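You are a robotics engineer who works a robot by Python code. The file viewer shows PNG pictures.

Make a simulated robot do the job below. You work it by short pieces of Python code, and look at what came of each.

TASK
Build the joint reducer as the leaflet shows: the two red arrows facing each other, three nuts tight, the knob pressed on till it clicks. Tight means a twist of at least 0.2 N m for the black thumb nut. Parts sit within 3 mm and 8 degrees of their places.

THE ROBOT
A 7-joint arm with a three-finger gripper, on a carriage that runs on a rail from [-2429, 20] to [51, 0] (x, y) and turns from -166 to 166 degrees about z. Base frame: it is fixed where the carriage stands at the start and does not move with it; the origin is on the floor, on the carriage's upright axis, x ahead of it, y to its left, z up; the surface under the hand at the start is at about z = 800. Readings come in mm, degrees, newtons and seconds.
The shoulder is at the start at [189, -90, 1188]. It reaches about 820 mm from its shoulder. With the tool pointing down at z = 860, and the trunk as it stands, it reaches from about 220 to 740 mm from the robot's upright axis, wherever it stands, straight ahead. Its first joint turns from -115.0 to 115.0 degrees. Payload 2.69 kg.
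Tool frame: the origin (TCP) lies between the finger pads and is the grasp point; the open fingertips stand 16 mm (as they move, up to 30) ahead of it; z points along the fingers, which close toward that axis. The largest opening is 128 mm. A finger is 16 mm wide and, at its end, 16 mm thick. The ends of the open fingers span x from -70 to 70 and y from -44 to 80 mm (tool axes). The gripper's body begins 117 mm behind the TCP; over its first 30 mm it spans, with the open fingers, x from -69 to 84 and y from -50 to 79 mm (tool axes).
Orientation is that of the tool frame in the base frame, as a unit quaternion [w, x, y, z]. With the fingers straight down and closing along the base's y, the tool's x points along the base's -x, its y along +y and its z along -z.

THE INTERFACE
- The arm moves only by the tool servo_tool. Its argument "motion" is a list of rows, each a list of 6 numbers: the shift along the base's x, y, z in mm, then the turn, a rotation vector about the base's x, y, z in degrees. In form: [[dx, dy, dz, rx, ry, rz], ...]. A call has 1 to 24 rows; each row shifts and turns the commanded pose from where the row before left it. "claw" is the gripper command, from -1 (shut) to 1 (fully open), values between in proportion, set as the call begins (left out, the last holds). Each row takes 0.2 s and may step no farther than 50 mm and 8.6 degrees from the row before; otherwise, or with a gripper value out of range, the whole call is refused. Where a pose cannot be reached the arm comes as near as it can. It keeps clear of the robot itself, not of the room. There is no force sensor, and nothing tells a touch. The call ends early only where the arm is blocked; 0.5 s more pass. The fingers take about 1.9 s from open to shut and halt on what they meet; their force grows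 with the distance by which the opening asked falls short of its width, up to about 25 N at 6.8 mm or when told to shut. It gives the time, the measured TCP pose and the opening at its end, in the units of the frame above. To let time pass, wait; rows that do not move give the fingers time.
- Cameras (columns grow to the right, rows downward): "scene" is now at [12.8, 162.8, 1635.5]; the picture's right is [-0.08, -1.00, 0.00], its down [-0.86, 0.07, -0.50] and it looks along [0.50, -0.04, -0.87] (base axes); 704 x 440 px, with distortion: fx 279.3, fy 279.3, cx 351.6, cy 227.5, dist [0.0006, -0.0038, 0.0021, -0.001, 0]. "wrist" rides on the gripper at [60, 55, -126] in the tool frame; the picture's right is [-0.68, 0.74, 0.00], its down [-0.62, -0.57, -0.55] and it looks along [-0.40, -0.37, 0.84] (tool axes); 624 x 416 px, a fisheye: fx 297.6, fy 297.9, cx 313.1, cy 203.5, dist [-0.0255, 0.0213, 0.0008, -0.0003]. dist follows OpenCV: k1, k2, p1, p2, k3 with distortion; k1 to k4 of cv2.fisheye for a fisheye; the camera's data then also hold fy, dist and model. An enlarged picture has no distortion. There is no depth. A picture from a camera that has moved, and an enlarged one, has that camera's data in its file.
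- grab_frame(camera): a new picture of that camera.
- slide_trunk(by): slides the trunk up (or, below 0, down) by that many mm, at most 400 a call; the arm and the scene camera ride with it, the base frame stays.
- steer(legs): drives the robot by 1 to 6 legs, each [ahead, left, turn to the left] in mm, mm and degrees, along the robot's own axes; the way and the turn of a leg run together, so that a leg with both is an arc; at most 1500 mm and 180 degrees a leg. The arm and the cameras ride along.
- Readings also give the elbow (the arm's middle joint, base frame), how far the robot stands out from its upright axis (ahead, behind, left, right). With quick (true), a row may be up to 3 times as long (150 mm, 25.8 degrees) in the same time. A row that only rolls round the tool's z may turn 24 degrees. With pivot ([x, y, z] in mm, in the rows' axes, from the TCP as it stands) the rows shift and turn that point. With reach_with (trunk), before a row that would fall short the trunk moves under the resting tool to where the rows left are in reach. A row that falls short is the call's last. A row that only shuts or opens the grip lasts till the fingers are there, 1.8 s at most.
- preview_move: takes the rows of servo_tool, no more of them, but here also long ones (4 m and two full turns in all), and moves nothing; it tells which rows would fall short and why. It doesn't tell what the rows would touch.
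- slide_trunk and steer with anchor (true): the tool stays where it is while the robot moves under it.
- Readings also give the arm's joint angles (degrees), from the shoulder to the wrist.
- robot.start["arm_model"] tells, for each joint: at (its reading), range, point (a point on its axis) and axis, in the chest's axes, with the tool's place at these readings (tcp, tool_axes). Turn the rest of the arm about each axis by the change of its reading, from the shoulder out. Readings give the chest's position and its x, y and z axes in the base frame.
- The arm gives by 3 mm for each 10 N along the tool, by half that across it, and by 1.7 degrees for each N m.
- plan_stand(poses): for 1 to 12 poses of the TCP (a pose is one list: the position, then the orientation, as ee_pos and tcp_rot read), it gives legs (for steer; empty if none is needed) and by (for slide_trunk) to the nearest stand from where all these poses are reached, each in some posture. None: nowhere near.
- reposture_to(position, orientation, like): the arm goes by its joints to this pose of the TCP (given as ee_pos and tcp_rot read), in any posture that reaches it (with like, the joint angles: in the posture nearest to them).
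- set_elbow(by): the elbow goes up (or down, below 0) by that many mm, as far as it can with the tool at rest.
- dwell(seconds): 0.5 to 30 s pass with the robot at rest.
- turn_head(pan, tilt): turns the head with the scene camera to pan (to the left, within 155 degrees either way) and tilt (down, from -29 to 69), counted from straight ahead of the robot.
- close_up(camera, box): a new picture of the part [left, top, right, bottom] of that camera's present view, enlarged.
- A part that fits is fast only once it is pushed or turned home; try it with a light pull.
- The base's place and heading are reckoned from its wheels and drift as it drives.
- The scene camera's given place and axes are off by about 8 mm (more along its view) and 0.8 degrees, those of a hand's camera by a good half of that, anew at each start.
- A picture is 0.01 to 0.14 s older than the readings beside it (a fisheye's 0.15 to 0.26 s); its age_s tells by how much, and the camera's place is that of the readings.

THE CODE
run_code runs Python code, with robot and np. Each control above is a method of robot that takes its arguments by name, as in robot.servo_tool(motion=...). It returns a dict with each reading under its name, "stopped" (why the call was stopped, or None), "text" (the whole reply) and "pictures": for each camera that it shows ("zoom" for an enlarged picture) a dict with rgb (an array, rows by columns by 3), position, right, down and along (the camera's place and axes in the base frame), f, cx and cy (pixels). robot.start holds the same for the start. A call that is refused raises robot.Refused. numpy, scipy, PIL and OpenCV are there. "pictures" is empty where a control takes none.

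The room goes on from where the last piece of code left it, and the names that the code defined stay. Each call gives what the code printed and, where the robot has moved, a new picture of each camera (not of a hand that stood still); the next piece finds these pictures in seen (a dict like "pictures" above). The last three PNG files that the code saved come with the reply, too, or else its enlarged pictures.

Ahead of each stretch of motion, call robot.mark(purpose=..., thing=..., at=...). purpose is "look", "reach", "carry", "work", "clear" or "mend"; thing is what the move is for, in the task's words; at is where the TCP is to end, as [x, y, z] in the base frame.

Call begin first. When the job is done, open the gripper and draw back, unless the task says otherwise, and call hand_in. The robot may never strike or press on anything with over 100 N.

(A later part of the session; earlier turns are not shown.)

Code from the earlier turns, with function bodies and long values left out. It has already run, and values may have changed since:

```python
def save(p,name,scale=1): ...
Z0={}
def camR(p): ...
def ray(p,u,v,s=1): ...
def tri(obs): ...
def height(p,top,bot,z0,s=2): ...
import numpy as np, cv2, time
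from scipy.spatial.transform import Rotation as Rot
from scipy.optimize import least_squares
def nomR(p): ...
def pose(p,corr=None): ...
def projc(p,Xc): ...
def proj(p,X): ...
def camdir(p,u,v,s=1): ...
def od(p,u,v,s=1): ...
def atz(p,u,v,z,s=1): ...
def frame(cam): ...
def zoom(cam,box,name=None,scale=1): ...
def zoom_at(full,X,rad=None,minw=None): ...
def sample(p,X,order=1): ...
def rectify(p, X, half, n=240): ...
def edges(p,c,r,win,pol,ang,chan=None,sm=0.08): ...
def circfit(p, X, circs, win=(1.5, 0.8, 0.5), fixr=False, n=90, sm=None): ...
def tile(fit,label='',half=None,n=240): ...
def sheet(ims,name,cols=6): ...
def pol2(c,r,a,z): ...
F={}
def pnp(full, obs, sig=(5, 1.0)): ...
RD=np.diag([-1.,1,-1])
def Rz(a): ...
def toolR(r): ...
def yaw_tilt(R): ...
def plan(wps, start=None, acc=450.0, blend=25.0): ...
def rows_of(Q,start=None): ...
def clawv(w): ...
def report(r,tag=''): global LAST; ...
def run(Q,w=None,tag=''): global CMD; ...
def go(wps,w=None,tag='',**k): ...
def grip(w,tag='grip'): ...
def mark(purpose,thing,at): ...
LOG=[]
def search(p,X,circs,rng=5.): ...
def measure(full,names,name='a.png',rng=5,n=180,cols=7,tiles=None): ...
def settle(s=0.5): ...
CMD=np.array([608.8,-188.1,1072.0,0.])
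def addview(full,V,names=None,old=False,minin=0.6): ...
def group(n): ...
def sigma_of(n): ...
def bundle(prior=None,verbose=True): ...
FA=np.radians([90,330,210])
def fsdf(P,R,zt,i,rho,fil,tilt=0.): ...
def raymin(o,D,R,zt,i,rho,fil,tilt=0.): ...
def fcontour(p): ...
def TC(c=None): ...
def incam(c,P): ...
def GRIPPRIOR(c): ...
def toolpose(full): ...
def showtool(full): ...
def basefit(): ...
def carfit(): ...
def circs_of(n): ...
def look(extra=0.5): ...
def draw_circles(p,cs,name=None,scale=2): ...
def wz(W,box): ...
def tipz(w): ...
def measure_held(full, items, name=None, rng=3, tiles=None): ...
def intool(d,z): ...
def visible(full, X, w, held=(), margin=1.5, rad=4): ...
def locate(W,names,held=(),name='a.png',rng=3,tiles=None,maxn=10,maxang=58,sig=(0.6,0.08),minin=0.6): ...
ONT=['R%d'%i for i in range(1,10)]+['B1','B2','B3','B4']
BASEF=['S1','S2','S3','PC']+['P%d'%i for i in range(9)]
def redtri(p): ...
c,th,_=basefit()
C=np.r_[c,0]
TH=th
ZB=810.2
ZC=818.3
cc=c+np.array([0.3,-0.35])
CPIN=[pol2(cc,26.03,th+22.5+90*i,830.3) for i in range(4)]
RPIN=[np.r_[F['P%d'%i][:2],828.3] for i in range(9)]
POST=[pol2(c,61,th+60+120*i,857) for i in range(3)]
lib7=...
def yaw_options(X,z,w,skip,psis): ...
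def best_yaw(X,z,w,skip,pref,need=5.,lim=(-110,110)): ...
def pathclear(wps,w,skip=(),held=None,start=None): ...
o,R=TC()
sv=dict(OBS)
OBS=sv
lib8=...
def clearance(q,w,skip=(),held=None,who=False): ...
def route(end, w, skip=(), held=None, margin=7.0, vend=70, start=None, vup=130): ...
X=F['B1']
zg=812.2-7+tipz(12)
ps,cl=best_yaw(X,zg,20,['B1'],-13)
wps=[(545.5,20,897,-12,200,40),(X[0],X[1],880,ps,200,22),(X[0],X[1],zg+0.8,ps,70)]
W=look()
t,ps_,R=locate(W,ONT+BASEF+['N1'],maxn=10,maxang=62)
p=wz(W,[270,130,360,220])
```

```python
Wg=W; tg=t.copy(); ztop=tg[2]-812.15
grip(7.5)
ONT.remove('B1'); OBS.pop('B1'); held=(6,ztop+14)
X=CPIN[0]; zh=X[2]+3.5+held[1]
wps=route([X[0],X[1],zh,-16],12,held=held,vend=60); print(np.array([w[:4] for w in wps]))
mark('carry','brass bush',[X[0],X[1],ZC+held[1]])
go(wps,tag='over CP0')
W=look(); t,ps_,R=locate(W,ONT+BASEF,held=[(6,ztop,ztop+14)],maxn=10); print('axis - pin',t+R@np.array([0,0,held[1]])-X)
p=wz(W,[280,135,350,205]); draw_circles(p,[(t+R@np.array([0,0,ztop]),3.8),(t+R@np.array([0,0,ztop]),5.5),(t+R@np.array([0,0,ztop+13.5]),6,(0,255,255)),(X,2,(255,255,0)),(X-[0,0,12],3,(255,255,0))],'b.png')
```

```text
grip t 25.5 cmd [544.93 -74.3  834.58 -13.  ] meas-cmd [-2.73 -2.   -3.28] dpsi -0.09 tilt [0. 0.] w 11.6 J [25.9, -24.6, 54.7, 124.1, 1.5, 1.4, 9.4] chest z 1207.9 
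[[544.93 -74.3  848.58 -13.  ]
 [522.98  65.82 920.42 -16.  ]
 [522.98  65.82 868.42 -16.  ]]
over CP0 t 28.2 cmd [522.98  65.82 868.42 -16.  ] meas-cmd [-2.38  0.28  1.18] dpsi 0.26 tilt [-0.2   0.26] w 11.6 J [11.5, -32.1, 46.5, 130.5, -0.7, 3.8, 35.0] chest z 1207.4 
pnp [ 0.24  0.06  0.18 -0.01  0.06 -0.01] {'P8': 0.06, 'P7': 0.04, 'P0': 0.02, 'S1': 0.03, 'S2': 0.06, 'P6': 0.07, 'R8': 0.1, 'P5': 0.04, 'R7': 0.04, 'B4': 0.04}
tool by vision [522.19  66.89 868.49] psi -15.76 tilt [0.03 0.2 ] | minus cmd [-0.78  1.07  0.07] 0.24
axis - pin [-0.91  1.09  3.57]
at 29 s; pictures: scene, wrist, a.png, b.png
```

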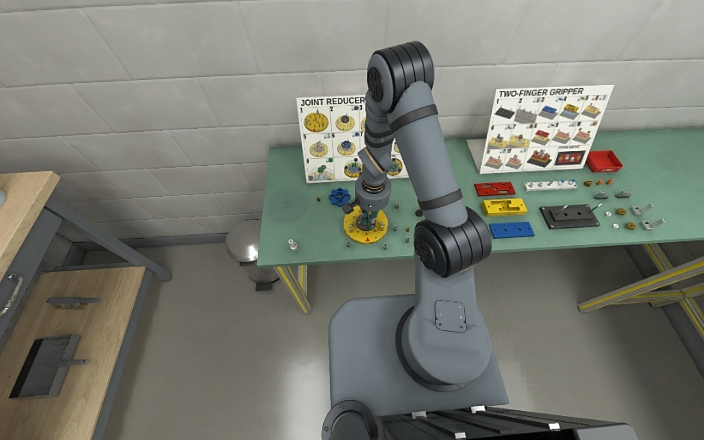

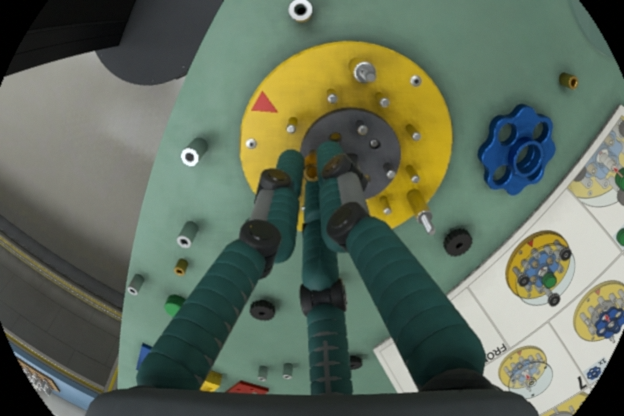

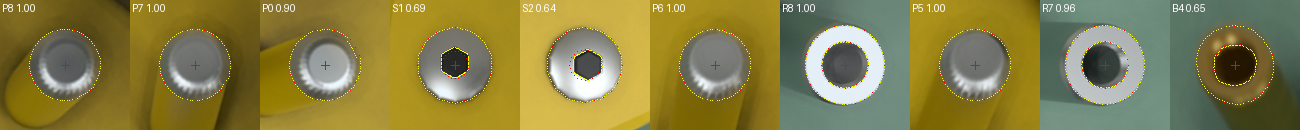

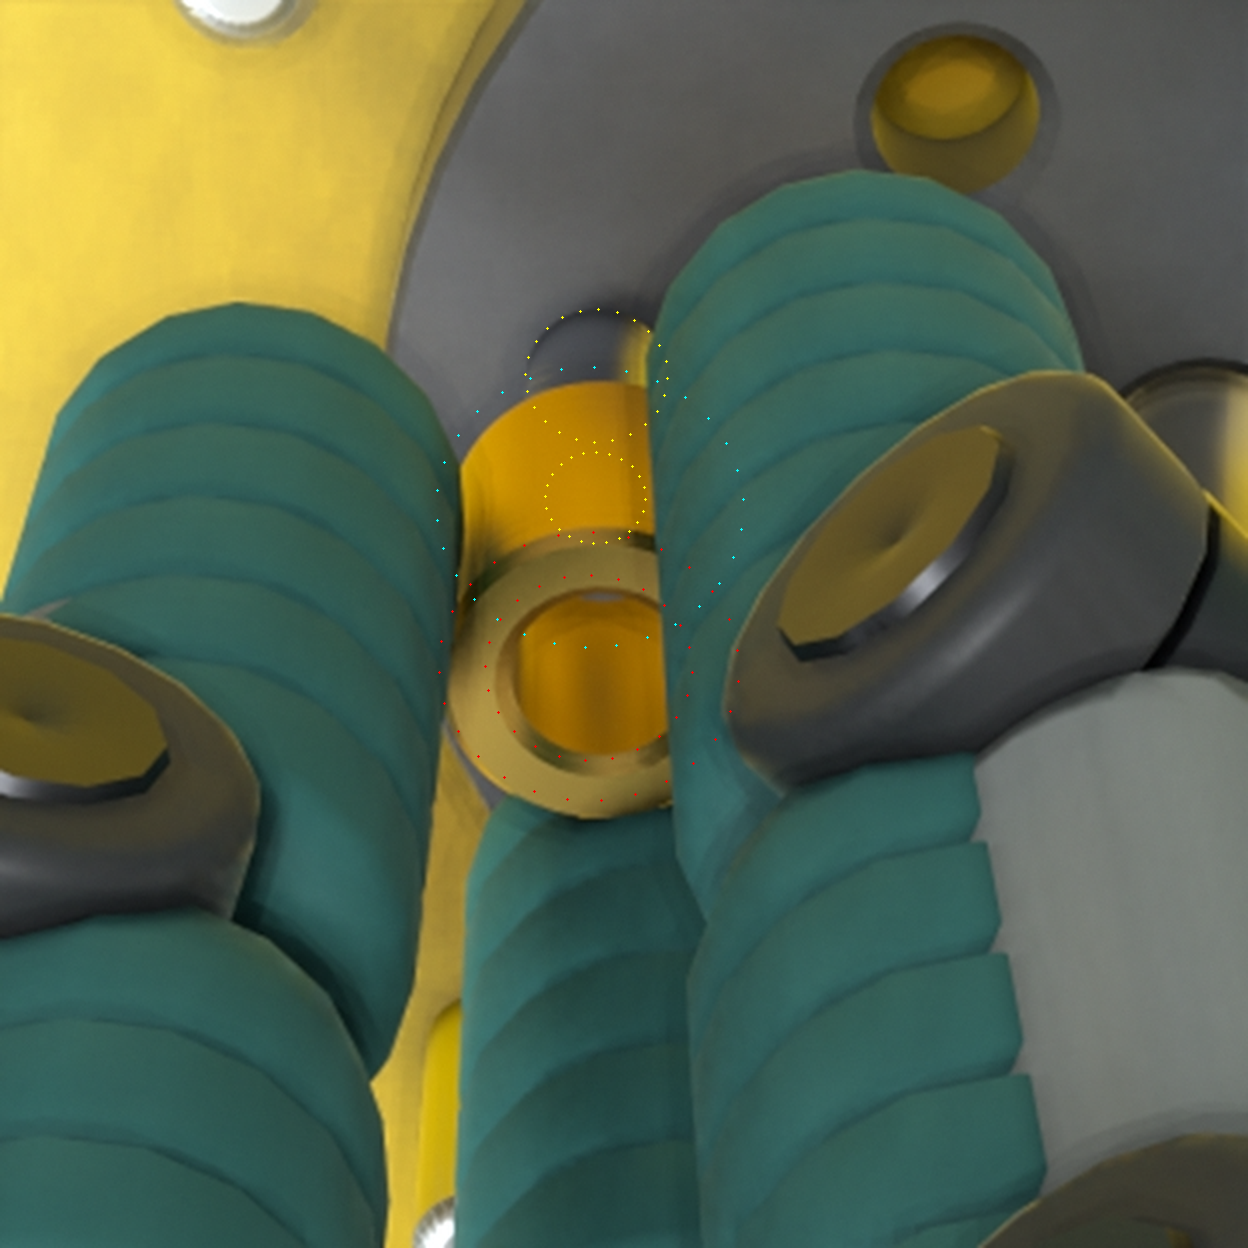

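```python
lib8=lib8.replace("(z1+z2+0.3*abs(z1-z2),z1,z2)","(z1+z2+np.hypot(L,z1-z2)+2.0*max(z1,z2),z1,z2)"); exec(lib8)
def held_fit(W,ztop,rin,rout,h,rb,chan=None,tiles=None,guess=(-0.5,-0.2)):
    t,R=toolpose(W); X=t+R@np.array([guess[0],guess[1],ztop]); p=zoom_at(W,X-[0,0,h/2],minw=70)
    a=np.degrees(np.arctan2(*(pose(W)[0]-X)[1::-1]))
    cs=[(rin,0,None,(a-150,a+35)),(rin,0,None,(a+150,a+210))]
    f=circfit(p,X,[(rin,0,None,(a-205,a+35)),(rout,0,None,(a-205,a+25))],win=(0.45,0.3,0.22),fixr=True,sm=0.06)
    Xb=f['c']-[0,0,h-0.5]
    g=circfit(p,Xb,[(rb,0,None,(a-55,a+15))],win=(0.8,0.4,0.3),fixr=True,n=40)
    if tiles is not None: tiles+= [tile(f,'top',n=260),tile(g,'bottom',n=260)]
    return (f['c']-t)@R,(g['c']-t)@R,f,g
T=[]; top,bot,f,g=held_fit(W,ztop,3.8,5.5,14,6,tiles=T); print(top,bot); sheet(T,'a.png')
a=np.degrees(np.arctan2(*(pose(W)[0]-X)[1::-1])); h=circfit(p,X-[0,0,12],[(3,0,None,(a-70,a+45))],win=(0.6,0.3),fixr=True,n=40); print('pin base',h['c']-X)
```

```text
[-0.36 -0.39 20.62] [-0.7  -0.07 34.12]
pin base [ -0.04   0.06 -12.  ]
at 29 s; pictures: a.png
```

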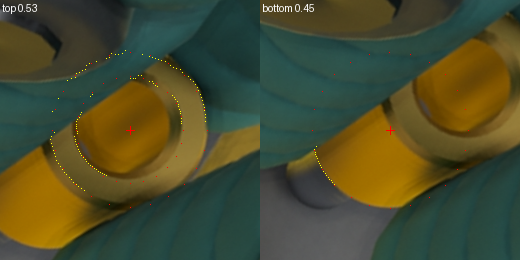

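```python
def held_fit(W,ztop,rin,rout,h,rb,tiles=None,guess=(-0.6,-0.15)):
    t,R=toolpose(W); X=t+R@np.array([guess[0],guess[1],ztop]); p=zoom_at(W,X-[0,0,h/2],minw=70)
    a=np.degrees(np.arctan2(*(pose(W)[0]-X)[1::-1]))
    f=circfit(p,X,[(rin,0,None,(a-35,a+215)),(rout,0,None,(a-20,a+205))],win=(0.4,0.28,0.2),fixr=True,sm=0.06)
    Xb=f['c']-[0,0,h-0.5]
    g=circfit(p,Xb,[(rb,0,None,(a-15,a+55))],win=(0.8,0.4,0.3),fixr=True,n=40)
    if tiles is not None: tiles+= [tile(f,'top',n=260),tile(g,'bottom',n=260)]
    return (f['c']-t)@R,(g['c']-t)@R,f,g
T=[]; top,bot,f,g=held_fit(W,ztop,3.8,5.5,14,6,tiles=T); print(top,bot); sheet(T,'a.png')
```

```text
[-0.61 -0.18 20.62] [-0.73 -0.04 34.12]
at 29 s; pictures: a.png
```

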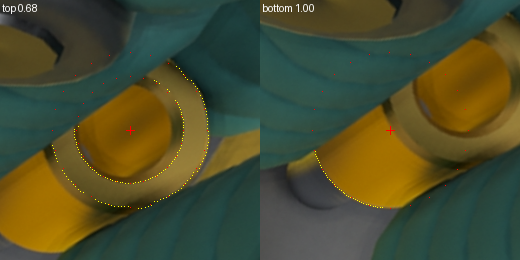

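```python
Bw=t+R@bot; err=(Bw-X)[:2]; print('err',err)
zf=CMD[2]-(t[2]-held[1]-ZC)+0.3
go([(CMD[0]-err[0],CMD[1]-err[1],CMD[2]-1.2,CMD[3],12,0.5),(CMD[0]-err[0],CMD[1]-err[1],zf,CMD[3],22)],tag='insert')
W=look(); T=[]; t,ps_,R=locate(W,ONT+BASEF,held=[(6,ztop,ztop+14)],maxn=8)
top,bot,f,g=held_fit(W,ztop,3.8,5.5,14,6,tiles=T); print(top,bot,'bottom - pin',t+R@bot-X,'gap',t[2]-held[1]-ZC); sheet(T,'b.png')
```

```text
err [-0.21  0.85]
insert t 30.2 cmd [523.19  64.97 853.14 -16.  ] meas-cmd [-1.39 -0.27 -0.24] dpsi -0.10 tilt [-0.1   0.13] w 11.6 J [17.6, -40.4, 50.2, 127.3, 0.5, 3.0, 36.9] chest z 1207.4 
pnp [-0.01  0.68  0.24  0.    0.08 -0.05] {'P8': 0.09, 'P7': 0.09, 'P0': 0.05, 'S1': 0.04, 'S2': 0.05, 'P6': 0.08, 'R8': 0.06, 'P5': 0.05}
tool by vision [522.23  65.2  852.52] psi -16.23 tilt [0.04 0.09] | minus cmd [-0.96  0.22 -0.62] -0.23
[-0.66 -0.22 20.62] [-0.72 -0.03 34.12] bottom - pin [ -0.12  -0.83 -11.89] gap -0.3916989193301106
at 31 s; pictures: scene, wrist, a.png, b.png
```

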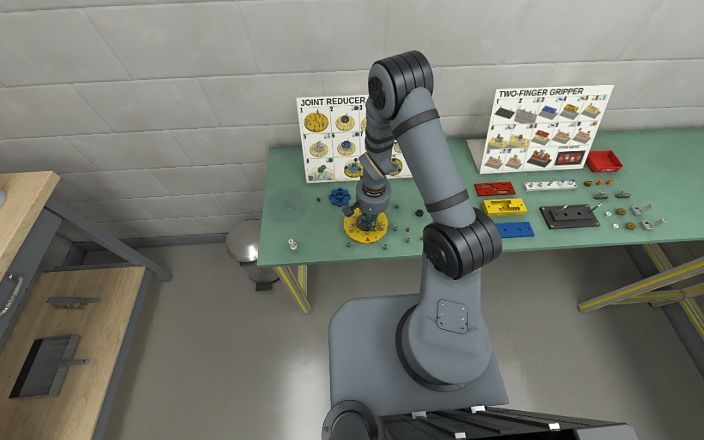

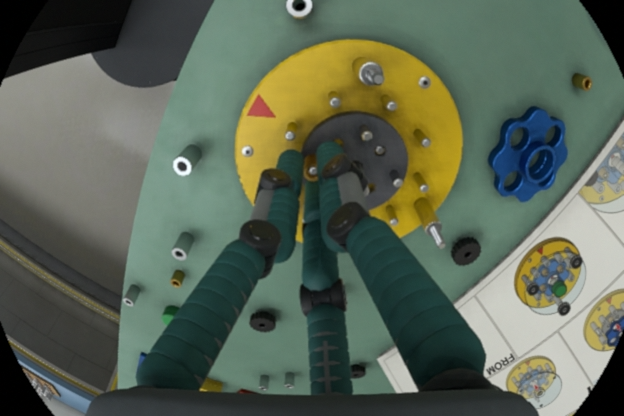

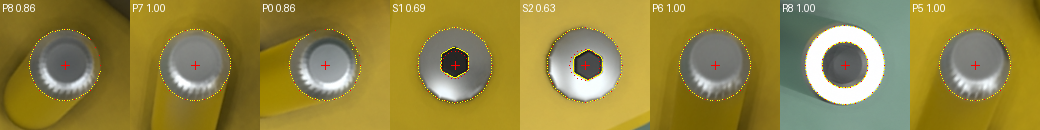

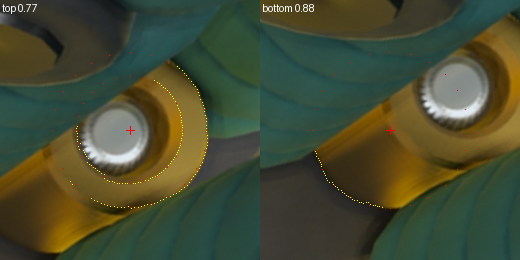

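```python
AM=robot.start['arm_model']
def fk(J):
    R=np.eye(3);p=np.zeros(3)
    for j in range(7):
        Rj=Rot.from_rotvec(np.radians(J[j]-AM['at'][j])*np.array(AM['axis'][j])/np.linalg.norm(AM['axis'][j])).as_matrix(); a=np.array(AM['point'][j])
        p=p+R@(a-Rj@a); R=R@Rj
    return p+R@np.array(AM['tcp']),R@np.array(AM['tool_axes']).T
def ik(X,psi,zch,j1):
    tgt=np.array(X)-[48,0.4,zch]
    def f(q):
        p,R=fk(np.r_[j1,q]); return np.r_[p-tgt,200*Rot.from_matrix(R@(Rz(psi)@RD).T).as_rotvec()]
    s=least_squares(f,[-30,40,115,-10,30,20]); return s.x,np.sqrt(2*s.cost)
print(fk(LAST['joint angles'])[0]+LAST['chest position'],LAST['ee_pos'])
for X in [(523,66,853),(500,76,855),(590,76,855),(449,20,840),(431,-176,840),(467,141,840),(734,-175,830),(650,354,835),(546,76,900)]:
    az=np.degrees(np.arctan2(X[1],X[0]-108)); j1=-az+22
    print(X,[(dz,)+tuple(np.round(np.r_[ik(X,0,1207-dz,j1)[0][[1,2,4]],ik(X,0,1207-dz,j1)[1]]).astype(int).tolist()) for dz in (0,60,120,180)])
```

```text
[522.05  64.35 852.92] [521.8, 64.7, 852.9]
(523, 66, 853) [(0, 50, 129, 1, 0), (60, 37, 132, 13, 0), (120, 25, 131, 28, 0), (180, 15, 127, 44, 0)]
(500, 76, 855) [(0, 49, 135, -4, 0), (60, 35, 137, 9, 0), (120, 22, 136, 25, 0), (180, 12, 132, 43, 0)]
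(590, 76, 855) [(0, 53, 111, 18, 0), (60, 43, 113, 28, 0), (120, 33, 112, 40, 0), (180, 25, 108, 54, 0)]
(449, 20, 840) [(0, 53, 147, -23, 0), (60, 37, 151, -9, 0), (120, 20, 150, 11, 0), (180, 6, 146, 33, 0)]
(431, -176, 840) [(0, 52, 141, -15, 0), (60, 37, 144, -2, 0), (120, 23, 144, 15, 0), (180, 10, 140, 35, 0)]
(467, 141, 840) [(0, 52, 137, -10, 0), (60, 38, 140, 2, 0), (120, 24, 140, 18, 0), (180, 12, 136, 37, 0)]
(734, -175, 830) [(0, 85, 36, 70, 0), (60, 75, 44, 73, 0), (120, 67, 45, 80, 0), (180, 63, 39, 93, 0)]
(650, 354, 835) [(0, 82, 40, 68, 0), (60, 73, 47, 71, 0), (120, 66, 47, 80, 0), (180, 62, 41, 92, 0)]
(546, 76, 900) [(0, 42, 125, 15, 0), (60, 30, 125, 29, 0), (120, 21, 122, 44, 0), (180, 13, 115, 60, 0)]
at 31 s; pictures: none, as the robot has not moved
```

```python
mark('clear','brass bush',[CMD[0],CMD[1],897])
grip(17.5,'open')
go([(CMD[0],CMD[1],897,CMD[3],110)],tag='up')
OBS['CP0']=(*CPIN[0][:2],6,832.3)
mark('reach','brass bush',[CMD[0],CMD[1],897])
r=robot.slide_trunk(by=-140,anchor=True); report(r,'trunk'); print(r['text'])
W=look(1.0); t,ps_,R=locate(W,ONT+BASEF,maxn=10)
p=wz(W,[270,110,380,220]); save(p,'b.png',1.5)
```

```text
open t 31.3 cmd [523.19  64.97 853.14 -16.  ] meas-cmd [-0.99 -1.37 -1.14] dpsi -0.21 tilt [0.02 0.11] w 17.8 J [17.7, -40.5, 50.4, 127.4, 1.0, 2.7, 36.8] chest z 1207.4 
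up t 32.5 cmd [523.19  64.97 897.   -16.  ] meas-cmd [-1.49 -1.07 -2.  ] dpsi -0.21 tilt [0.02 0.11] w 17.8 J [17.1, -39.5, 41.1, 129.9, -2.2, 10.5, 35.6] chest z 1207.4 
trunk t 35.2 cmd [523.19  64.97 897.   -16.  ] meas-cmd [-1.49 -0.17 -0.3 ] dpsi -0.21 tilt [0.02 0.11] w 17.8 J [16.4, -38.7, 16.0, 125.5, -11.6, 44.9, 26.7] chest z 1070.2 
time: 35.2
ee_pos: [521.7, 64.8, 896.7]
tcp_rot: [-0.001, 0.141, 0.99, 0.0]
gripper_width: 17.8
joint angles: [16.4, -38.7, 16.0, 125.5, -11.6, 44.9, 26.7]
elbow: [362.9, -1.8, 1338.9]
trunk travel left (down, up): [-685.0, 305.0]
robot x, y, heading: [51.4, 0.6, -0.1]
stands out: [547.0, 2688.0, 222.0, 219.0]
chest position: [47.8, 0.1, 1070.2]
chest axes: [[1.0, 0.0, 0.0], [0.0, 1.0, 0.0], [0.0, 0.0, 1.0]]
head pan, tilt: [-4.7, 60.1]
pnp [ 0.1   0.11  0.11  0.    0.08 -0.06] {'R9': 0.09, 'P8': 0.07, 'P7': 0.06, 'P0': 0.02, 'S1': 0.06, 'S2': 0.09, 'P6': 0.09, 'R8': 0.05, 'P5': 0.06, 'R7': 0.07}
tool by vision [521.9   64.82 896.05] psi -16.24 tilt [0.04 0.01] | minus cmd [-1.29 -0.15 -0.95] -0.24
at 36 s; pictures: scene, wrist, a.png, b.png
```

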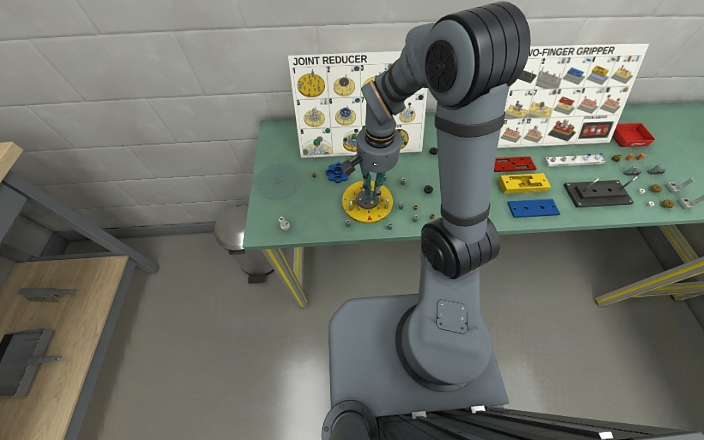

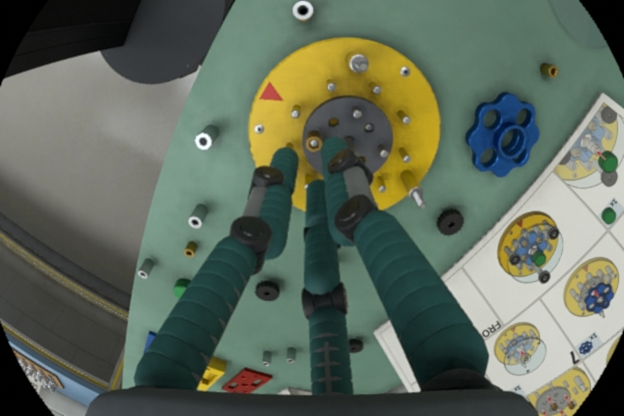

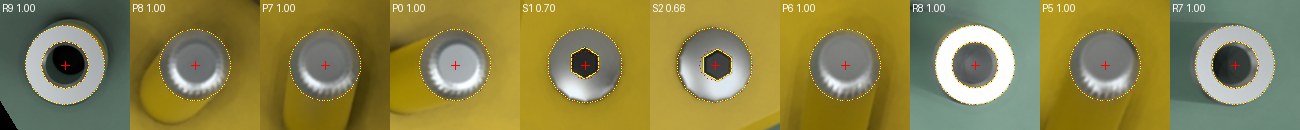

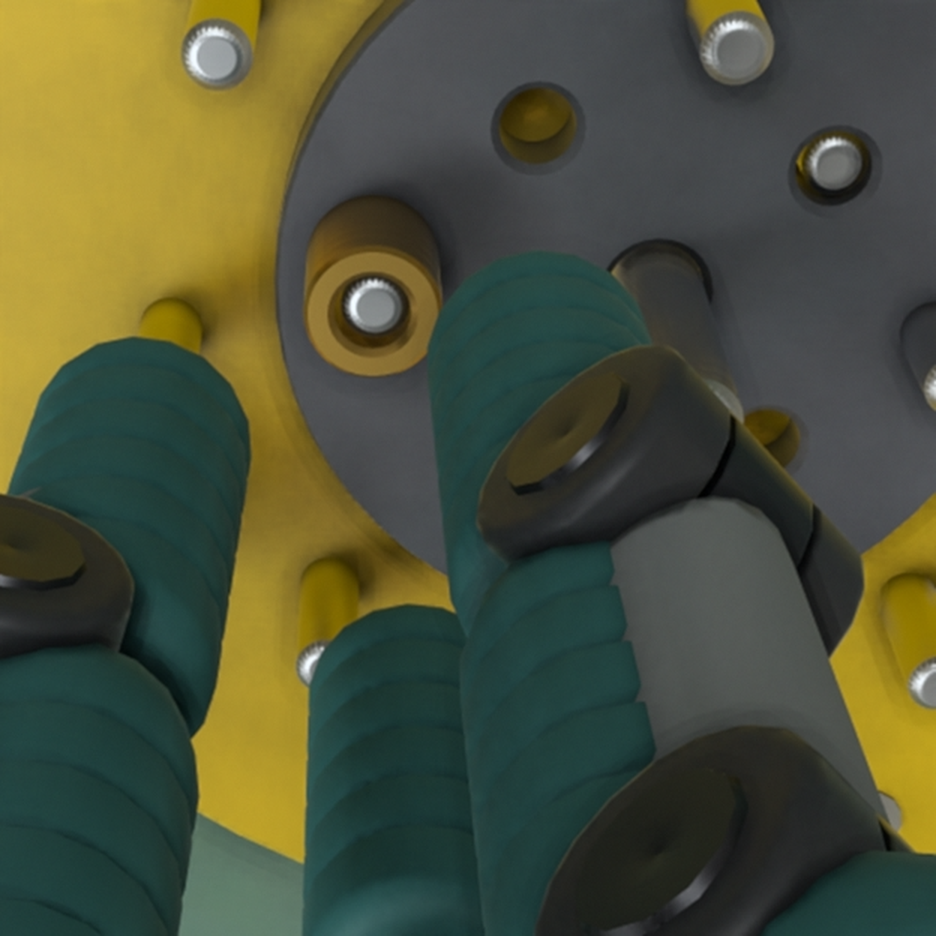

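```python
lib9=r'''
KIND={'B':dict(dia=12,h=14,top=812.15,rin=3.8,rout=5.5,ov=7.5,name='brass bush'),'R':dict(dia=14,h=22,top=820.2,rin=3.8,rout=6.5,ov=8,name='steel roller')}
BIAS=np.array([-0.9,0.1,-0.9]); INH=np.array([-0.68,-0.1])
def report(r,tag=''):
    global LAST
    LAST=r; psi,t=yaw_tilt(toolR(r))
    LOG.append((tag,np.array(CMD),np.array(r['ee_pos']),psi,t,r['gripper_width'],r['joint angles'],r['chest position']))
    print(tag,'t',r['time'],'cmd',np.array(CMD).round(1),'d',(np.array(r['ee_pos'])-CMD[:3]).round(1),'w',r['gripper_width'],'J',np.round(r['joint angles']).astype(int),'STOP '+str(r['stopped']) if r['stopped'] else '')
def locate(W,names,held=(),name='a.png',rng=3,tiles=None,maxn=8,maxang=58,sig=(0.6,0.08),minin=0.6,force=()):
    o,_=pose(W); ang=lambda k:np.degrees(np.arctan2(np.hypot(*(F[k]-o)[:2]),(o-F[k])[2]))
    ns=[k for k in names if k not in force and ang(k)<maxang and visible(W,F[k],W['w'],held,rad=max(c[0] for c in circs_of(k)))]
    ns=list(force)+sorted(ns,key=ang)[:maxn]
    V=measure(W,ns,name,rng=rng,n=110,cols=11,tiles=tiles); ns=[k for k in V if V[k]['inl']>=(0.45 if k in force else minin)]
    for it in range(4):
        W['pose'],q,e=pnp(W,[(F[k],V[k]['d']) for k in ns],sig=sig)
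        if e.max()<0.3 or len(ns)<=3: break
        ns.pop(int(e.argmax()))
    W['V']=V; W['used']=ns; W['e']=e
    t,R=toolpose(W); psi,tl=yaw_tilt(R); print('   seen: tool-cmd',t-W['cmd'][:3],'dpsi %.2f'%((psi-W['cmd'][3]+180)%360-180),'tilt',tl,'n',len(ns),'emax %.2f'%e.max())
    return t,psi,R
def axis_at(t,R,z,inh=None): return t+R@np.r_[INH if inh is None else inh,z]
def pick_small(k,psi,wopen):
    global W,HELD,BIAS
    K=KIND[k[0]]; X=F[k]; zg=K['top']-K['ov']+tipz(K['dia']); off=(Rz(psi)@RD@np.r_[INH,0])[:2]; up=K['ov']+4
    end=np.r_[X[:2]-off,zg+up,psi]; end[:3]-=BIAS
    wps=route(end,wopen,vend=70); mark('reach',K['name'],[X[0],X[1],zg]); go(wps,tag='over '+k,w=wopen if abs(LAST['gripper_width']-wopen)>3 else None)
    W=look(); t,ps,R=locate(W,ONT+BASEF,force=[k],maxang=62,maxn=6); assert k in W['used'] or len(W['used'])>=4
    e=axis_at(t,R,t[2]-X[2])-X; print('   axis - part',e[:2]); assert np.linalg.norm(e[:2])<4
    x,y=CMD[:2]-e[:2]
    go([(x,y,CMD[2]-4,psi,25,2),(x,y,CMD[2]-(t[2]-zg),psi,40)],tag='down')
    grip(K['dia']-4.5); ONT.remove(k); OBS.pop(k)
    assert abs(LAST['gripper_width']-K['dia']+0.4)<1.2,'width'
    W=look(); 
    try: t,ps,R=locate(W,ONT+BASEF,maxang=62,maxn=6,name=None); tz=t[2] if len(W['used'])>=3 else zg
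    except Exception as ex: tz=zg
    HELD=dict(K,k=k,ztop=tz-K['top']); print('   ztop %.2f'%HELD['ztop'])
def place_hover(pin,X,psi,seat):
    global W,HB,HT
    K=HELD; zb=K['ztop']+K['h']; off=(Rz(psi)@RD@np.r_[INH,0])[:2]
    end=np.r_[X[:2]-off,X[2]+3.5+zb,psi]; end[:3]-=BIAS*[1,1,0.5]
    wps=route(end,K['dia'],held=(K['dia']/2,zb),vend=60); mark('carry',K['name'],[X[0],X[1],seat+zb]); go(wps,tag='over '+pin)
    W=look(); T=[]; HT=locate(W,ONT+BASEF,held=[(K['dia']/2,K['ztop'],zb)],tiles=T,name=None); t,ps,R=HT; assert len(W['used'])>=4
    top,bot,f,g=held_fit(W,K['ztop'],K['rin'],K['rout'],K['h'],K['dia']/2,tiles=T); sheet([i.resize((130,130)) for i in T],'a.png',11)
    print('   in hand',top,bot,'%.2f %.2f'%(f['inl'],g['inl']),'bottom - pin',t+R@bot-X); HB=(top,bot,f['inl'],g['inl'])
    assert np.linalg.norm(top[:2]-INH)<0.6 and np.linalg.norm(bot[:2]-top[:2])<0.7,'in hand'
def place_insert(pin,X,seat,gap,wopen):
    global W,BIAS
    K=HELD; zb=K['ztop']+K['h']; t,ps,R=HT; err=(t+R@HB[1]-X)[:2]; assert np.linalg.norm(err)<3
    x,y=CMD[:2]-err; zf=CMD[2]-(t[2]-zb-seat)+gap; dz=min(1.5,max(0.3,t[2]-zb-X[2]-1.8))
    go([(x,y,CMD[2]-dz,CMD[3],12,0.5),(x,y,zf,CMD[3],24)],tag='insert')
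    W=look(); T=[]; t,ps,R=locate(W,ONT+BASEF,held=[(K['dia']/2,K['ztop'],zb)],maxn=6,name=None)
    top,bot,f,g=held_fit(W,K['ztop'],K['rin'],K['rout'],K['h'],K['dia']/2,tiles=T,guess=HB[0][:2]); sheet(T,'b.png')
    e=t+R@top-X; print('   in hand',top,'%.2f'%f['inl'],'top - pin',e[:2],'gap %.2f'%(t[2]-zb-seat))
    assert np.linalg.norm(top[:2]-HB[0][:2])<0.6 and abs(t[2]-zb-seat-gap)<1.8 and np.linalg.norm(e[:2])<1.2,'insert'
    BIAS=0.5*BIAS+0.5*(t-CMD[:3])
    mark('clear',K['name'],[CMD[0],CMD[1],CMD[2]+30]); grip(wopen,'open')
    OBS[pin]=(X[0],X[1],K['dia']/2,seat+K['h'])
    if pin in BASEF: BASEF.remove(pin)
def place_plan(pin,X,seat,K,wopen,pref,need=2.2,gaps=(0.4,2,4,5.5,7,8.5,10)):
    ps=np.arange(pref-60,pref+61,1.)
    for gap in gaps:
        z=seat+gap+K['h']-K['ov']+tipz(K['dia']); cl=yaw_options(X,z,wopen,[pin,'carrier','base'],ps)
        if cl.max()>=need:
            ok=cl>=min(cl.max()-0.3,need+1.5); i=np.where(ok)[0][np.abs(ps[ok]-pref).argmin()]; return ps[i],gap,cl[i]
'''
open('lib9.py','w').write(lib9); exec(lib9)
for i in (1,2,3):
    for pref in (-16,30): print(i,pref,place_plan('CP%d'%i,CPIN[i],ZC,KIND['B'],17.5,pref))
for k in ('B2','B3','B4'): print(k,yaw_options(F[k],833.3,17.5,[k],np.arange(-60,61,10.)).round(1))
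```

```text
1 -16 (np.float64(-64.0), 0.4, np.float64(2.888871985286821))
1 30 (np.float64(54.0), 0.4, np.float64(3.0114316855786534))
2 -16 (np.float64(-41.0), 7, np.float64(2.9591315257296174))
2 30 (np.float64(30.0), 7, np.float64(3.007732645082683))
3 -16 (np.float64(-4.0), 7, np.float64(3.007732645082683))
3 30 (np.float64(30.0), 7, np.float64(3.305690655898112))
B2 [12.7 11.6 11.3 11.9 12.6 12.  12.2 13.3 14.4 16.2 16.1 14.3 12.7]
B3 [27.  26.6 24.5 21.5 19.1 17.5 16.6 16.6 17.2 18.7 20.9 23.7 27. ]
B4 [10.6 10.6 11.2 12.5 14.3 16.5 19.  19.  16.4 14.2 12.5 11.2 10.6]
at 36 s; pictures: none, as the robot has not moved
```

```python
pick_small('B2',-42,17.5)
place_hover('CP1',CPIN[1],-64,ZC)
```

```text
over B2 t 38.4 cmd [511.9 -67.9 845.6 -42. ] d [ 0.2 -1.1 -2.2] w 17.8 J [ 28 -30  22 134  -7  28  36] 
   seen: tool-cmd [-0.52 -0.81 -2.23] dpsi -0.11 tilt [0.11 0.05] n 5 emax 0.10
   axis - part [ 0.35 -0.85]
down t 39.7 cmd [511.6 -67.  835.5 -42. ] d [-1.2 -0.2 -1.1] w 17.5 J [ 28 -30  24 135  -6  25  37] 
grip t 40.8 cmd [511.6 -67.  835.5 -42. ] d [-1.1 -0.1 -1.1] w 11.6 J [ 28 -30  24 135  -6  25  37] 
   seen: tool-cmd [-0.64  0.23 -1.29] dpsi -0.06 tilt [ 0.06 -0.04] n 4 emax 0.10
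   ztop 22.02
over CP1 t 43.5 cmd [557.6  52.1 870.3 -64. ] d [0.4 0.4 0.2] w 11.6 J [ 10 -26  23 122 -10  40  68] 
   seen: tool-cmd [ 0.78  0.85 -0.05] dpsi -0.02 tilt [ 0.24 -0.1 ] n 7 emax 0.08
   in hand [-0.76 -0.12 22.01] [-0.84 -0.06 35.52] 0.74 0.97 bottom - pin [1.85 0.77 4.39]
at 44 s; pictures: scene, wrist, a.png
```

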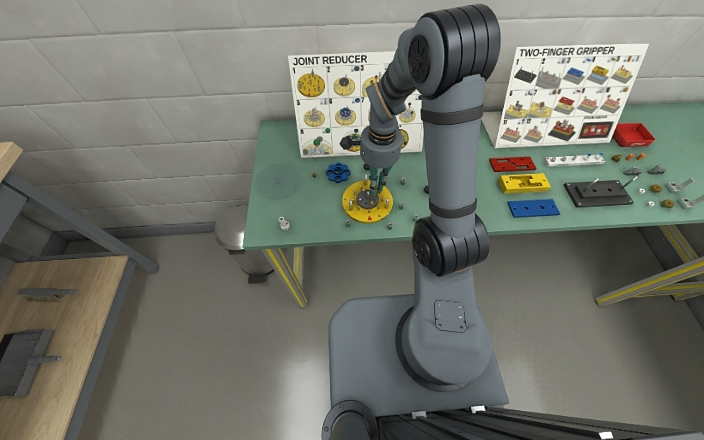

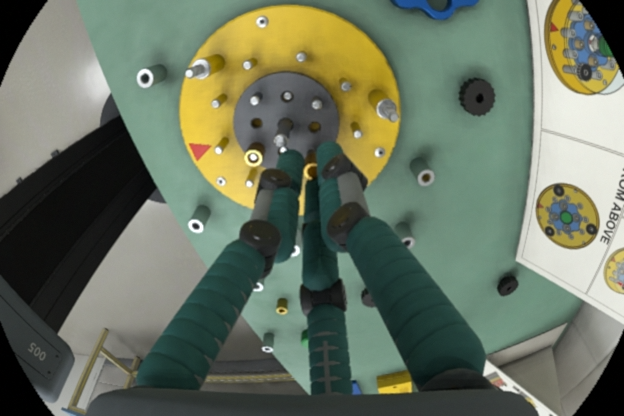

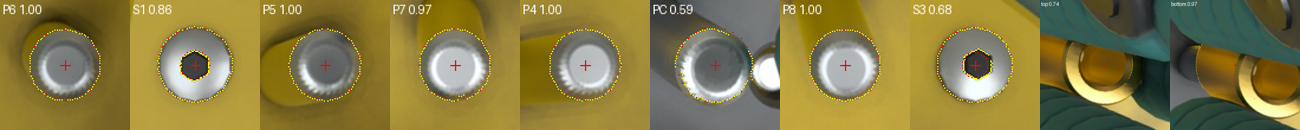

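```python
def epost(e): return np.array([0.6*e[0]-0.15,0.25*e[1]+0.1])
lib9=lib9.replace("x,y=CMD[:2]-err;","e0=t[:2]-CMD[:2]; x,y=CMD[:2]-err+e0-epost(e0);").replace("x,y=CMD[:2]-e[:2]\n","e0=t[:2]-CMD[:2]; x,y=CMD[:2]-e[:2]+e0-epost(e0)\n").replace("BIAS=0.5*BIAS+0.5*(t-CMD[:3])","pass").replace("BIAS=np.array([-0.9,0.1,-0.9]); INH=np.array([-0.68,-0.1])","BIAS=np.array([-0.2,0.1,-1.0]); INH=np.array([-0.72,-0.1])")
exec(lib9)
place_insert('CP1',CPIN[1],ZC,0.4,17.5)
```

```text
insert t 45.1 cmd [556.2  51.9 854.8 -64. ] d [-1.9 -0.7 -0.1] w 11.6 J [ 11 -26  25 124  -9  36  70] 
   seen: tool-cmd [-0.78  0.22 -0.13] dpsi -0.01 tilt [ 0.23 -0.21] n 6 emax 0.18
   in hand [-0.77 -0.13 22.02] 0.77 top - pin [-1.17 -0.12] gap 0.33
open t 46.2 cmd [556.2  51.9 854.8 -64. ] d [-2.  -0.7 -0.2] w 18.0 J [ 11 -26  25 124  -9  36  70]
at 46 s; pictures: scene, wrist, b.png
```

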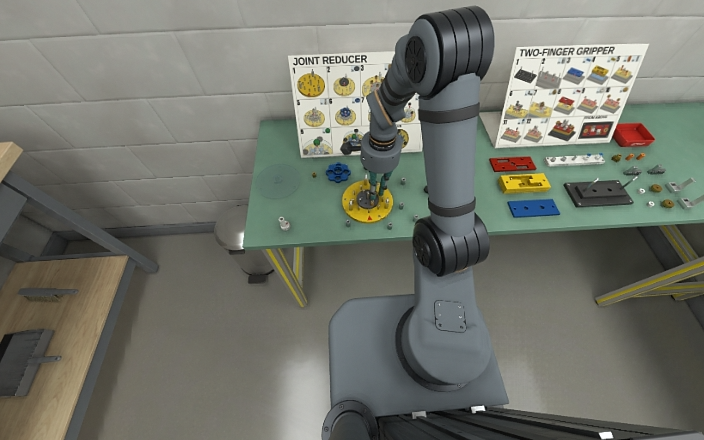

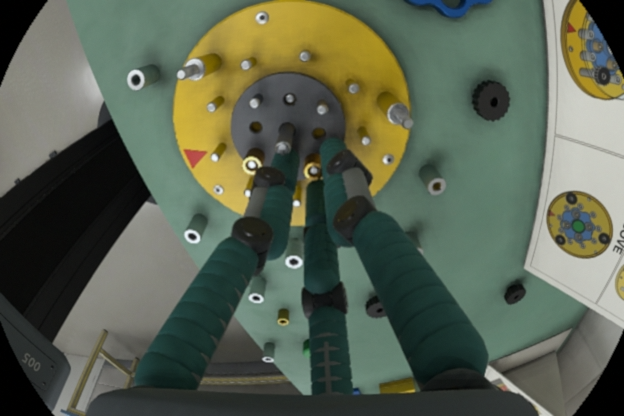

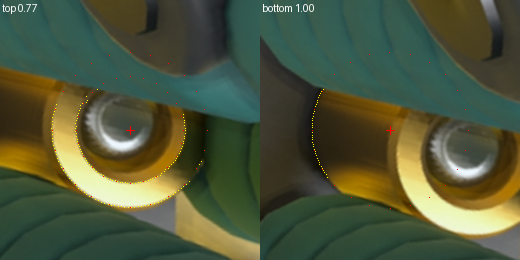

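```python
def epost(e): return np.array([0.15*e[0]-0.6,0.15*e[1]+0.15])
def carrier_pose(W,held=()):
    global CPIN
    pts=[];T=[]
    for i in range(4):
        a=TH+67.5+90*i; X=pol2(C,19.05,a,ZC)
        if not visible(W,X,W['w'],held,rad=3,margin=0): continue
        p=zoom_at(W,X); f=circfit(p,search(p,X,[(4.2,1)],1.5),[(4.2,1)],win=(0.35,0.25),fixr=True); T.append(tile(f,'h%d'%i,n=110))
        if f['inl']>0.6: pts.append((a,f['c'][:2]))
    sheet(T,'c.png')
    if len(pts)<2: print('   carrier not seen'); return
    s=least_squares(lambda q:np.concatenate([pol2(q[:2],19.05,a+q[2],0)[:2]-p for a,p in pts]),[C[0],C[1],0]); q=s.x
    print('   carrier',q[:2]-C[:2],'turn %.2f'%q[2],len(pts),'res %.2f'%np.abs(s.fun).max())
    CPIN=[pol2(q[:2],26.05,TH+22.5+90*i+q[2],830.3) for i in range(4)]
W=look(); locate(W,ONT+BASEF); carrier_pose(W)
pick_small('B3',-50,17.5)
place_hover('CP2',CPIN[2],-41,ZC)
```

```text
seen: tool-cmd [-0.75  0.2  -0.2 ] dpsi 0.00 tilt [ 0.22 -0.21] n 7 emax 0.07
   carrier [-0.25 -0.39] turn -0.37 3 res 0.01
over B3 t 49.3 cmd [ 474.7 -111.5  845.7  -50. ] d [-1.6 -1.8  0.2] w 18.0 J [ 34 -27  18 141  -6  24  37] 
   seen: tool-cmd [-0.82 -1.43 -0.33] dpsi -0.16 tilt [ 0.24 -0.21] n 4 emax 0.16
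   axis - part [-0.5  -1.39]
down t 50.7 cmd [ 475.1 -111.5  833.6  -50. ] d [-2.7 -2.1 -0.1] w 18.0 J [ 34 -27  20 142  -4  20  38] 
grip t 51.5 cmd [ 475.1 -111.5  833.6  -50. ] d [-2.6 -2.   0. ] w 11.4 J [ 34 -27  20 142  -4  20  38] 
   seen: tool-cmd [-1.03 -1.47  0.1 ] dpsi -0.25 tilt [ 0.27 -0.24] n 3 emax 0.09
   ztop 21.50
over CP2 t 55.0 cmd [570.5  85.7 869.8 -41. ] d [-2.4  0.1 -1.2] w 11.4 J [  9 -29  26 117 -11  44  49] 
   seen: tool-cmd [-1.58  1.03 -2.15] dpsi -0.17 tilt [0.2  0.13] n 7 emax 0.10
   in hand [-0.45 -0.51 21.5 ] [-0.61 -0.54 35.  ] 0.58 1.00 bottom - pin [-1.84  0.79  2.35]
at 56 s; pictures: scene, wrist, c.png, a.png
```

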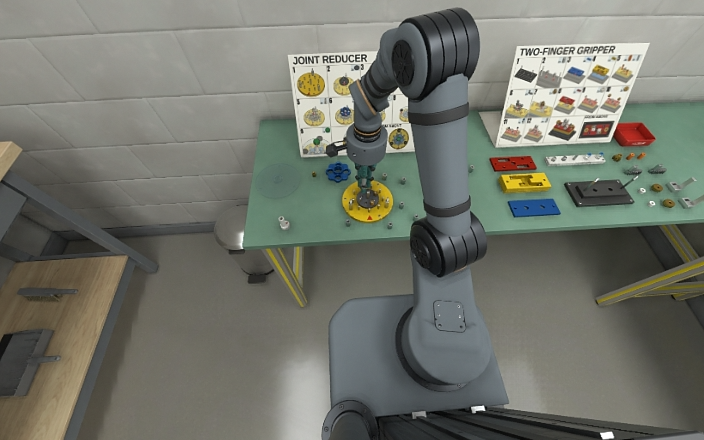

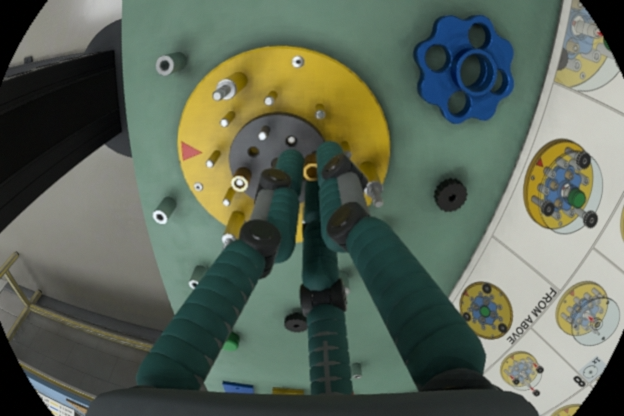

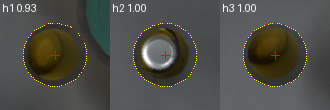

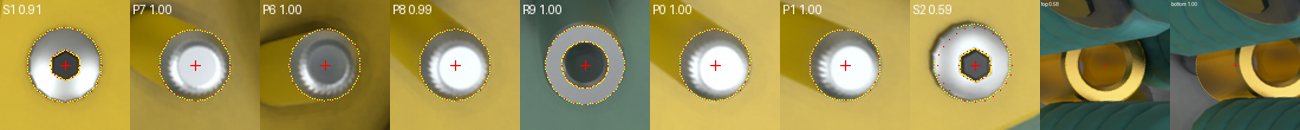

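```python
def epost(e): return 0.55*e+0.45*np.array([-0.6,0.15])
def approach(X,zb,bot,held,tol=0.9,low=1.0,names=None,maxit=2):
    # bring the held thing's lower end to just over the pin X; gives the pose and the error left
    global W,HT
    t,ps,R=HT; err=(t+R@bot-X)[:2]
    for it in range(maxit):
        if np.linalg.norm(err)<=tol: break
        e0=t[:2]-CMD[:2]; d=-err+(e0-epost(e0) if it==0 else 0.3*err); dz=max(0,t[2]-zb-X[2]-low-(0.7 if it==0 else 0))
        go([(CMD[0]+d[0],CMD[1]+d[1],CMD[2]-dz,CMD[3],15)],tag='align')
        W=look(); HT=locate(W,names or ONT+BASEF,held=held,maxn=6,name=None); t,ps,R=HT; err=(t+R@bot-X)[:2]; print('   bottom - pin',t+R@bot-X)
    return t,R,err
def place_insert(pin,X,seat,gap,wopen):
    global W
    K=HELD; zb=K['ztop']+K['h']; hd=[(K['dia']/2,K['ztop'],zb)]
    t,R,err=approach(X,zb,HB[1],hd); assert np.linalg.norm(err)<1.2
    x,y=CMD[:2]-0.7*err; zf=CMD[2]-(t[2]-zb-seat)+gap; dz=max(0.3,t[2]-zb-X[2]-1.5)
    go([(x,y,CMD[2]-dz,CMD[3],14,0.5),(x,y,zf,CMD[3],24)],tag='insert')
    W=look(); T=[]; t,ps,R=locate(W,ONT+BASEF,held=hd,maxn=6,name=None)
    top,bot,f,g=held_fit(W,K['ztop'],K['rin'],K['rout'],K['h'],K['dia']/2,tiles=T,guess=HB[0][:2]); sheet(T,'b.png')
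    e=t+R@top-X; print('   in hand',top,'%.2f'%f['inl'],'top - pin',e[:2],'gap %.2f'%(t[2]-zb-seat))
    assert np.linalg.norm(top[:2]-HB[0][:2])<0.6 and abs(t[2]-zb-seat-gap)<1.8 and np.linalg.norm(e[:2])<1.2,'insert'
    mark('clear',K['name'],[CMD[0],CMD[1],CMD[2]+30]); grip(wopen,'open')
    OBS[pin]=(X[0],X[1],K['dia']/2,seat+K['h'])
    if pin in BASEF: BASEF.remove(pin)
def seat_check(X,seat,K):
    # height of the placed part's top, taken that it stands on the pin's axis
    global W
    W=look(); t,ps,R=locate(W,ONT+BASEF,maxn=6,name=None); Xt=np.r_[X[:2],seat+K['h']]; p=zoom_at(W,Xt,minw=70); o=pose(W)[0]
    a=np.degrees(np.arctan2(*(o-Xt)[1::-1])); cs=[(K['rin'],0,None,(a-35,a+215)),(K['rout'],0,None,(a-20,a+205))]
    f=circfit(p,search(p,Xt,cs,4),cs,win=(0.4,0.28,0.2),fixr=True,sm=0.06); u=(Xt-o)[:2]; tn=np.linalg.norm(u)/(o[2]-Xt[2]); u/=np.linalg.norm(u); d=(f['c']-Xt)[:2]
    print('   seat check: offset',d,'= height %.1f'%(d@u/tn),'inl %.2f'%f['inl']); return d@u/tn,tile(f,'seat',n=200)
HELD['ov']=tipz(12)-HELD['ztop']; gap=830.4+HELD['ov']-832.3; print(gap)
place_insert('CP2',CPIN[2],ZC,gap,17.5)
h,im=seat_check(CPIN[2],ZC,HELD); im.save('c.png')
```

```text
5.170887783995113
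align t 56.1 cmd [571.8  85.3 869.7 -41. ] d [-0.2 -1.5 -1.2] w 11.4 J [  9 -28  26 116 -11  44  49] 
   seen: tool-cmd [-1.07  0.28 -1.89] dpsi -0.13 tilt [0.17 0.1 ] n 6 emax 0.09
   bottom - pin [ 0.08 -0.37  2.46]
insert t 57.4 cmd [571.8  85.6 860.9 -41. ] d [-1.4 -0.4 -1.6] w 11.4 J [  9 -28  27 117 -10  42  49] 
   seen: tool-cmd [-0.86  0.38 -1.42] dpsi -0.20 tilt [0.19 0.14] n 6 emax 0.13
   in hand [-0.43 -0.54 21.5 ] 0.59 top - pin [0.12 0.06] gap 5.65
open t 58.5 cmd [571.8  85.6 860.9 -41. ] d [-1.6 -0.7 -1.1] w 17.9 J [  9 -28  27 117 -10  42  49] 
   seen: tool-cmd [-0.87  0.25 -1.39] dpsi -0.21 tilt [0.19 0.14] n 6 emax 0.13
   seat check: offset [0.23 0.29] = height -0.5 inl 0.87
at 59 s; pictures: scene, wrist, b.png, c.png
```

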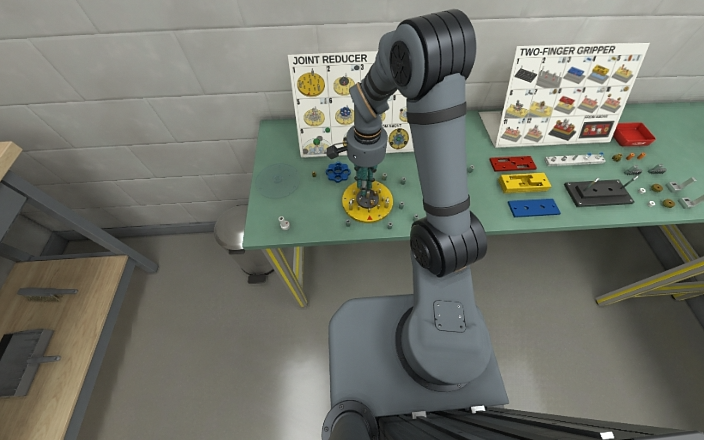

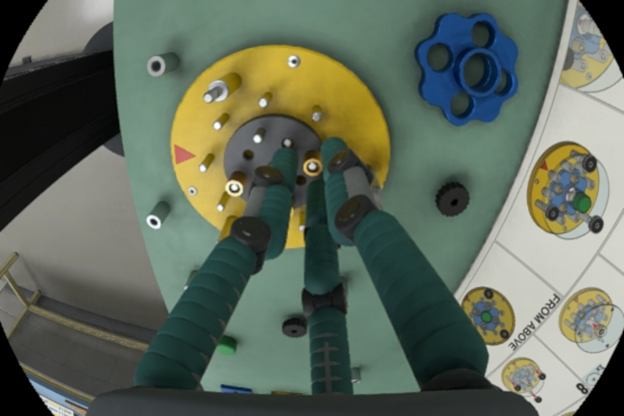

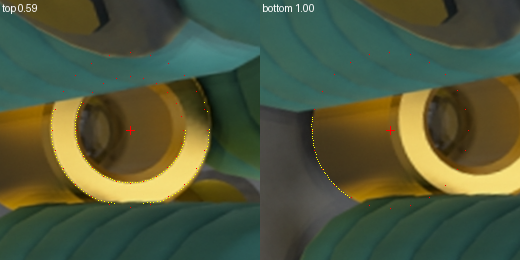

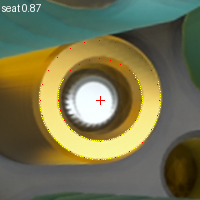

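```python
lib9=lib9.replace("X[2]+3.5+zb,psi]","X[2]+4.5+zb,psi]"); _pi=place_insert; exec(lib9); place_insert=_pi
carrier_pose(W)
pick_small('B4',-14,17.5)
HELD['ov']=tipz(12)-HELD['ztop']; gap=830.4+HELD['ov']-832.3; print(gap)
place_hover('CP3',CPIN[3],-5,ZC)
place_insert('CP3',CPIN[3],ZC,gap,19.5)
h,im=seat_check(CPIN[3],ZC,HELD); im.save('c.png')
```

```text
carrier not seen
over B4 t 61.3 cmd [662.8 239.9 845.7 -14. ] d [-0.8 -0.1  0.6] w 17.9 J [ -7 -22  50  74 -18  66  25] 
   seen: tool-cmd [-0.61  0.18 -1.4 ] dpsi -0.02 tilt [ 0.04 -0.13] n 4 emax 0.20
   axis - part [-0.34  0.1 ]
down t 62.7 cmd [663.1 239.8 834.6 -14. ] d [-1.3 -1.  -1.4] w 17.9 J [ -6 -23  51  75 -17  64  26] 
grip t 63.8 cmd [663.1 239.8 834.6 -14. ] d [-0.9 -0.1  0.1] w 11.5 J [ -6 -23  51  75 -17  64  26] 
   seen: tool-cmd [-1.33 -0.46 -1.19] dpsi -0.13 tilt [ 0.04 -0.06] n 2 emax 0.09
   ztop 21.08
5.600000000000023
over CP3 t 66.5 cmd [536.4  99.8 870.4  -5. ] d [-1.4 -1.8 -1.5] w 11.5 J [ 14 -40  23 122 -11  41  20] 
   seen: tool-cmd [-0.33 -0.84 -1.45] dpsi -0.06 tilt [-0.05  0.02] n 8 emax 0.09
   in hand [-0.32 -0.1  21.08] [-0.41  0.11 34.58] 0.85 1.00 bottom - pin [-0.44 -0.74  4.05]
insert t 67.8 cmd [536.7 100.4 860.4  -5. ] d [-0.2 -1.7 -0.8] w 11.5 J [ 14 -40  24 122 -10  39  21] 
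   seen: tool-cmd [-0.73 -0.92 -1.1 ] dpsi -0.06 tilt [0.02 0.03] n 5 emax 0.07
   in hand [-0.33 -0.12 21.08] 0.76 top - pin [-0.62 -0.48] gap 5.96
open t 68.9 cmd [536.7 100.4 860.4  -5. ] d [-0.4 -1.7 -0.4] w 19.9 J [ 14 -40  24 122 -10  39  21] 
   seen: tool-cmd [-0.68 -0.98 -1.01] dpsi -0.06 tilt [0.02 0.03] n 4 emax 0.07
   seat check: offset [-0.18 -0.78] = height 0.9 inl 0.73
at 69 s; pictures: scene, wrist, a.png, b.png, c.png
```

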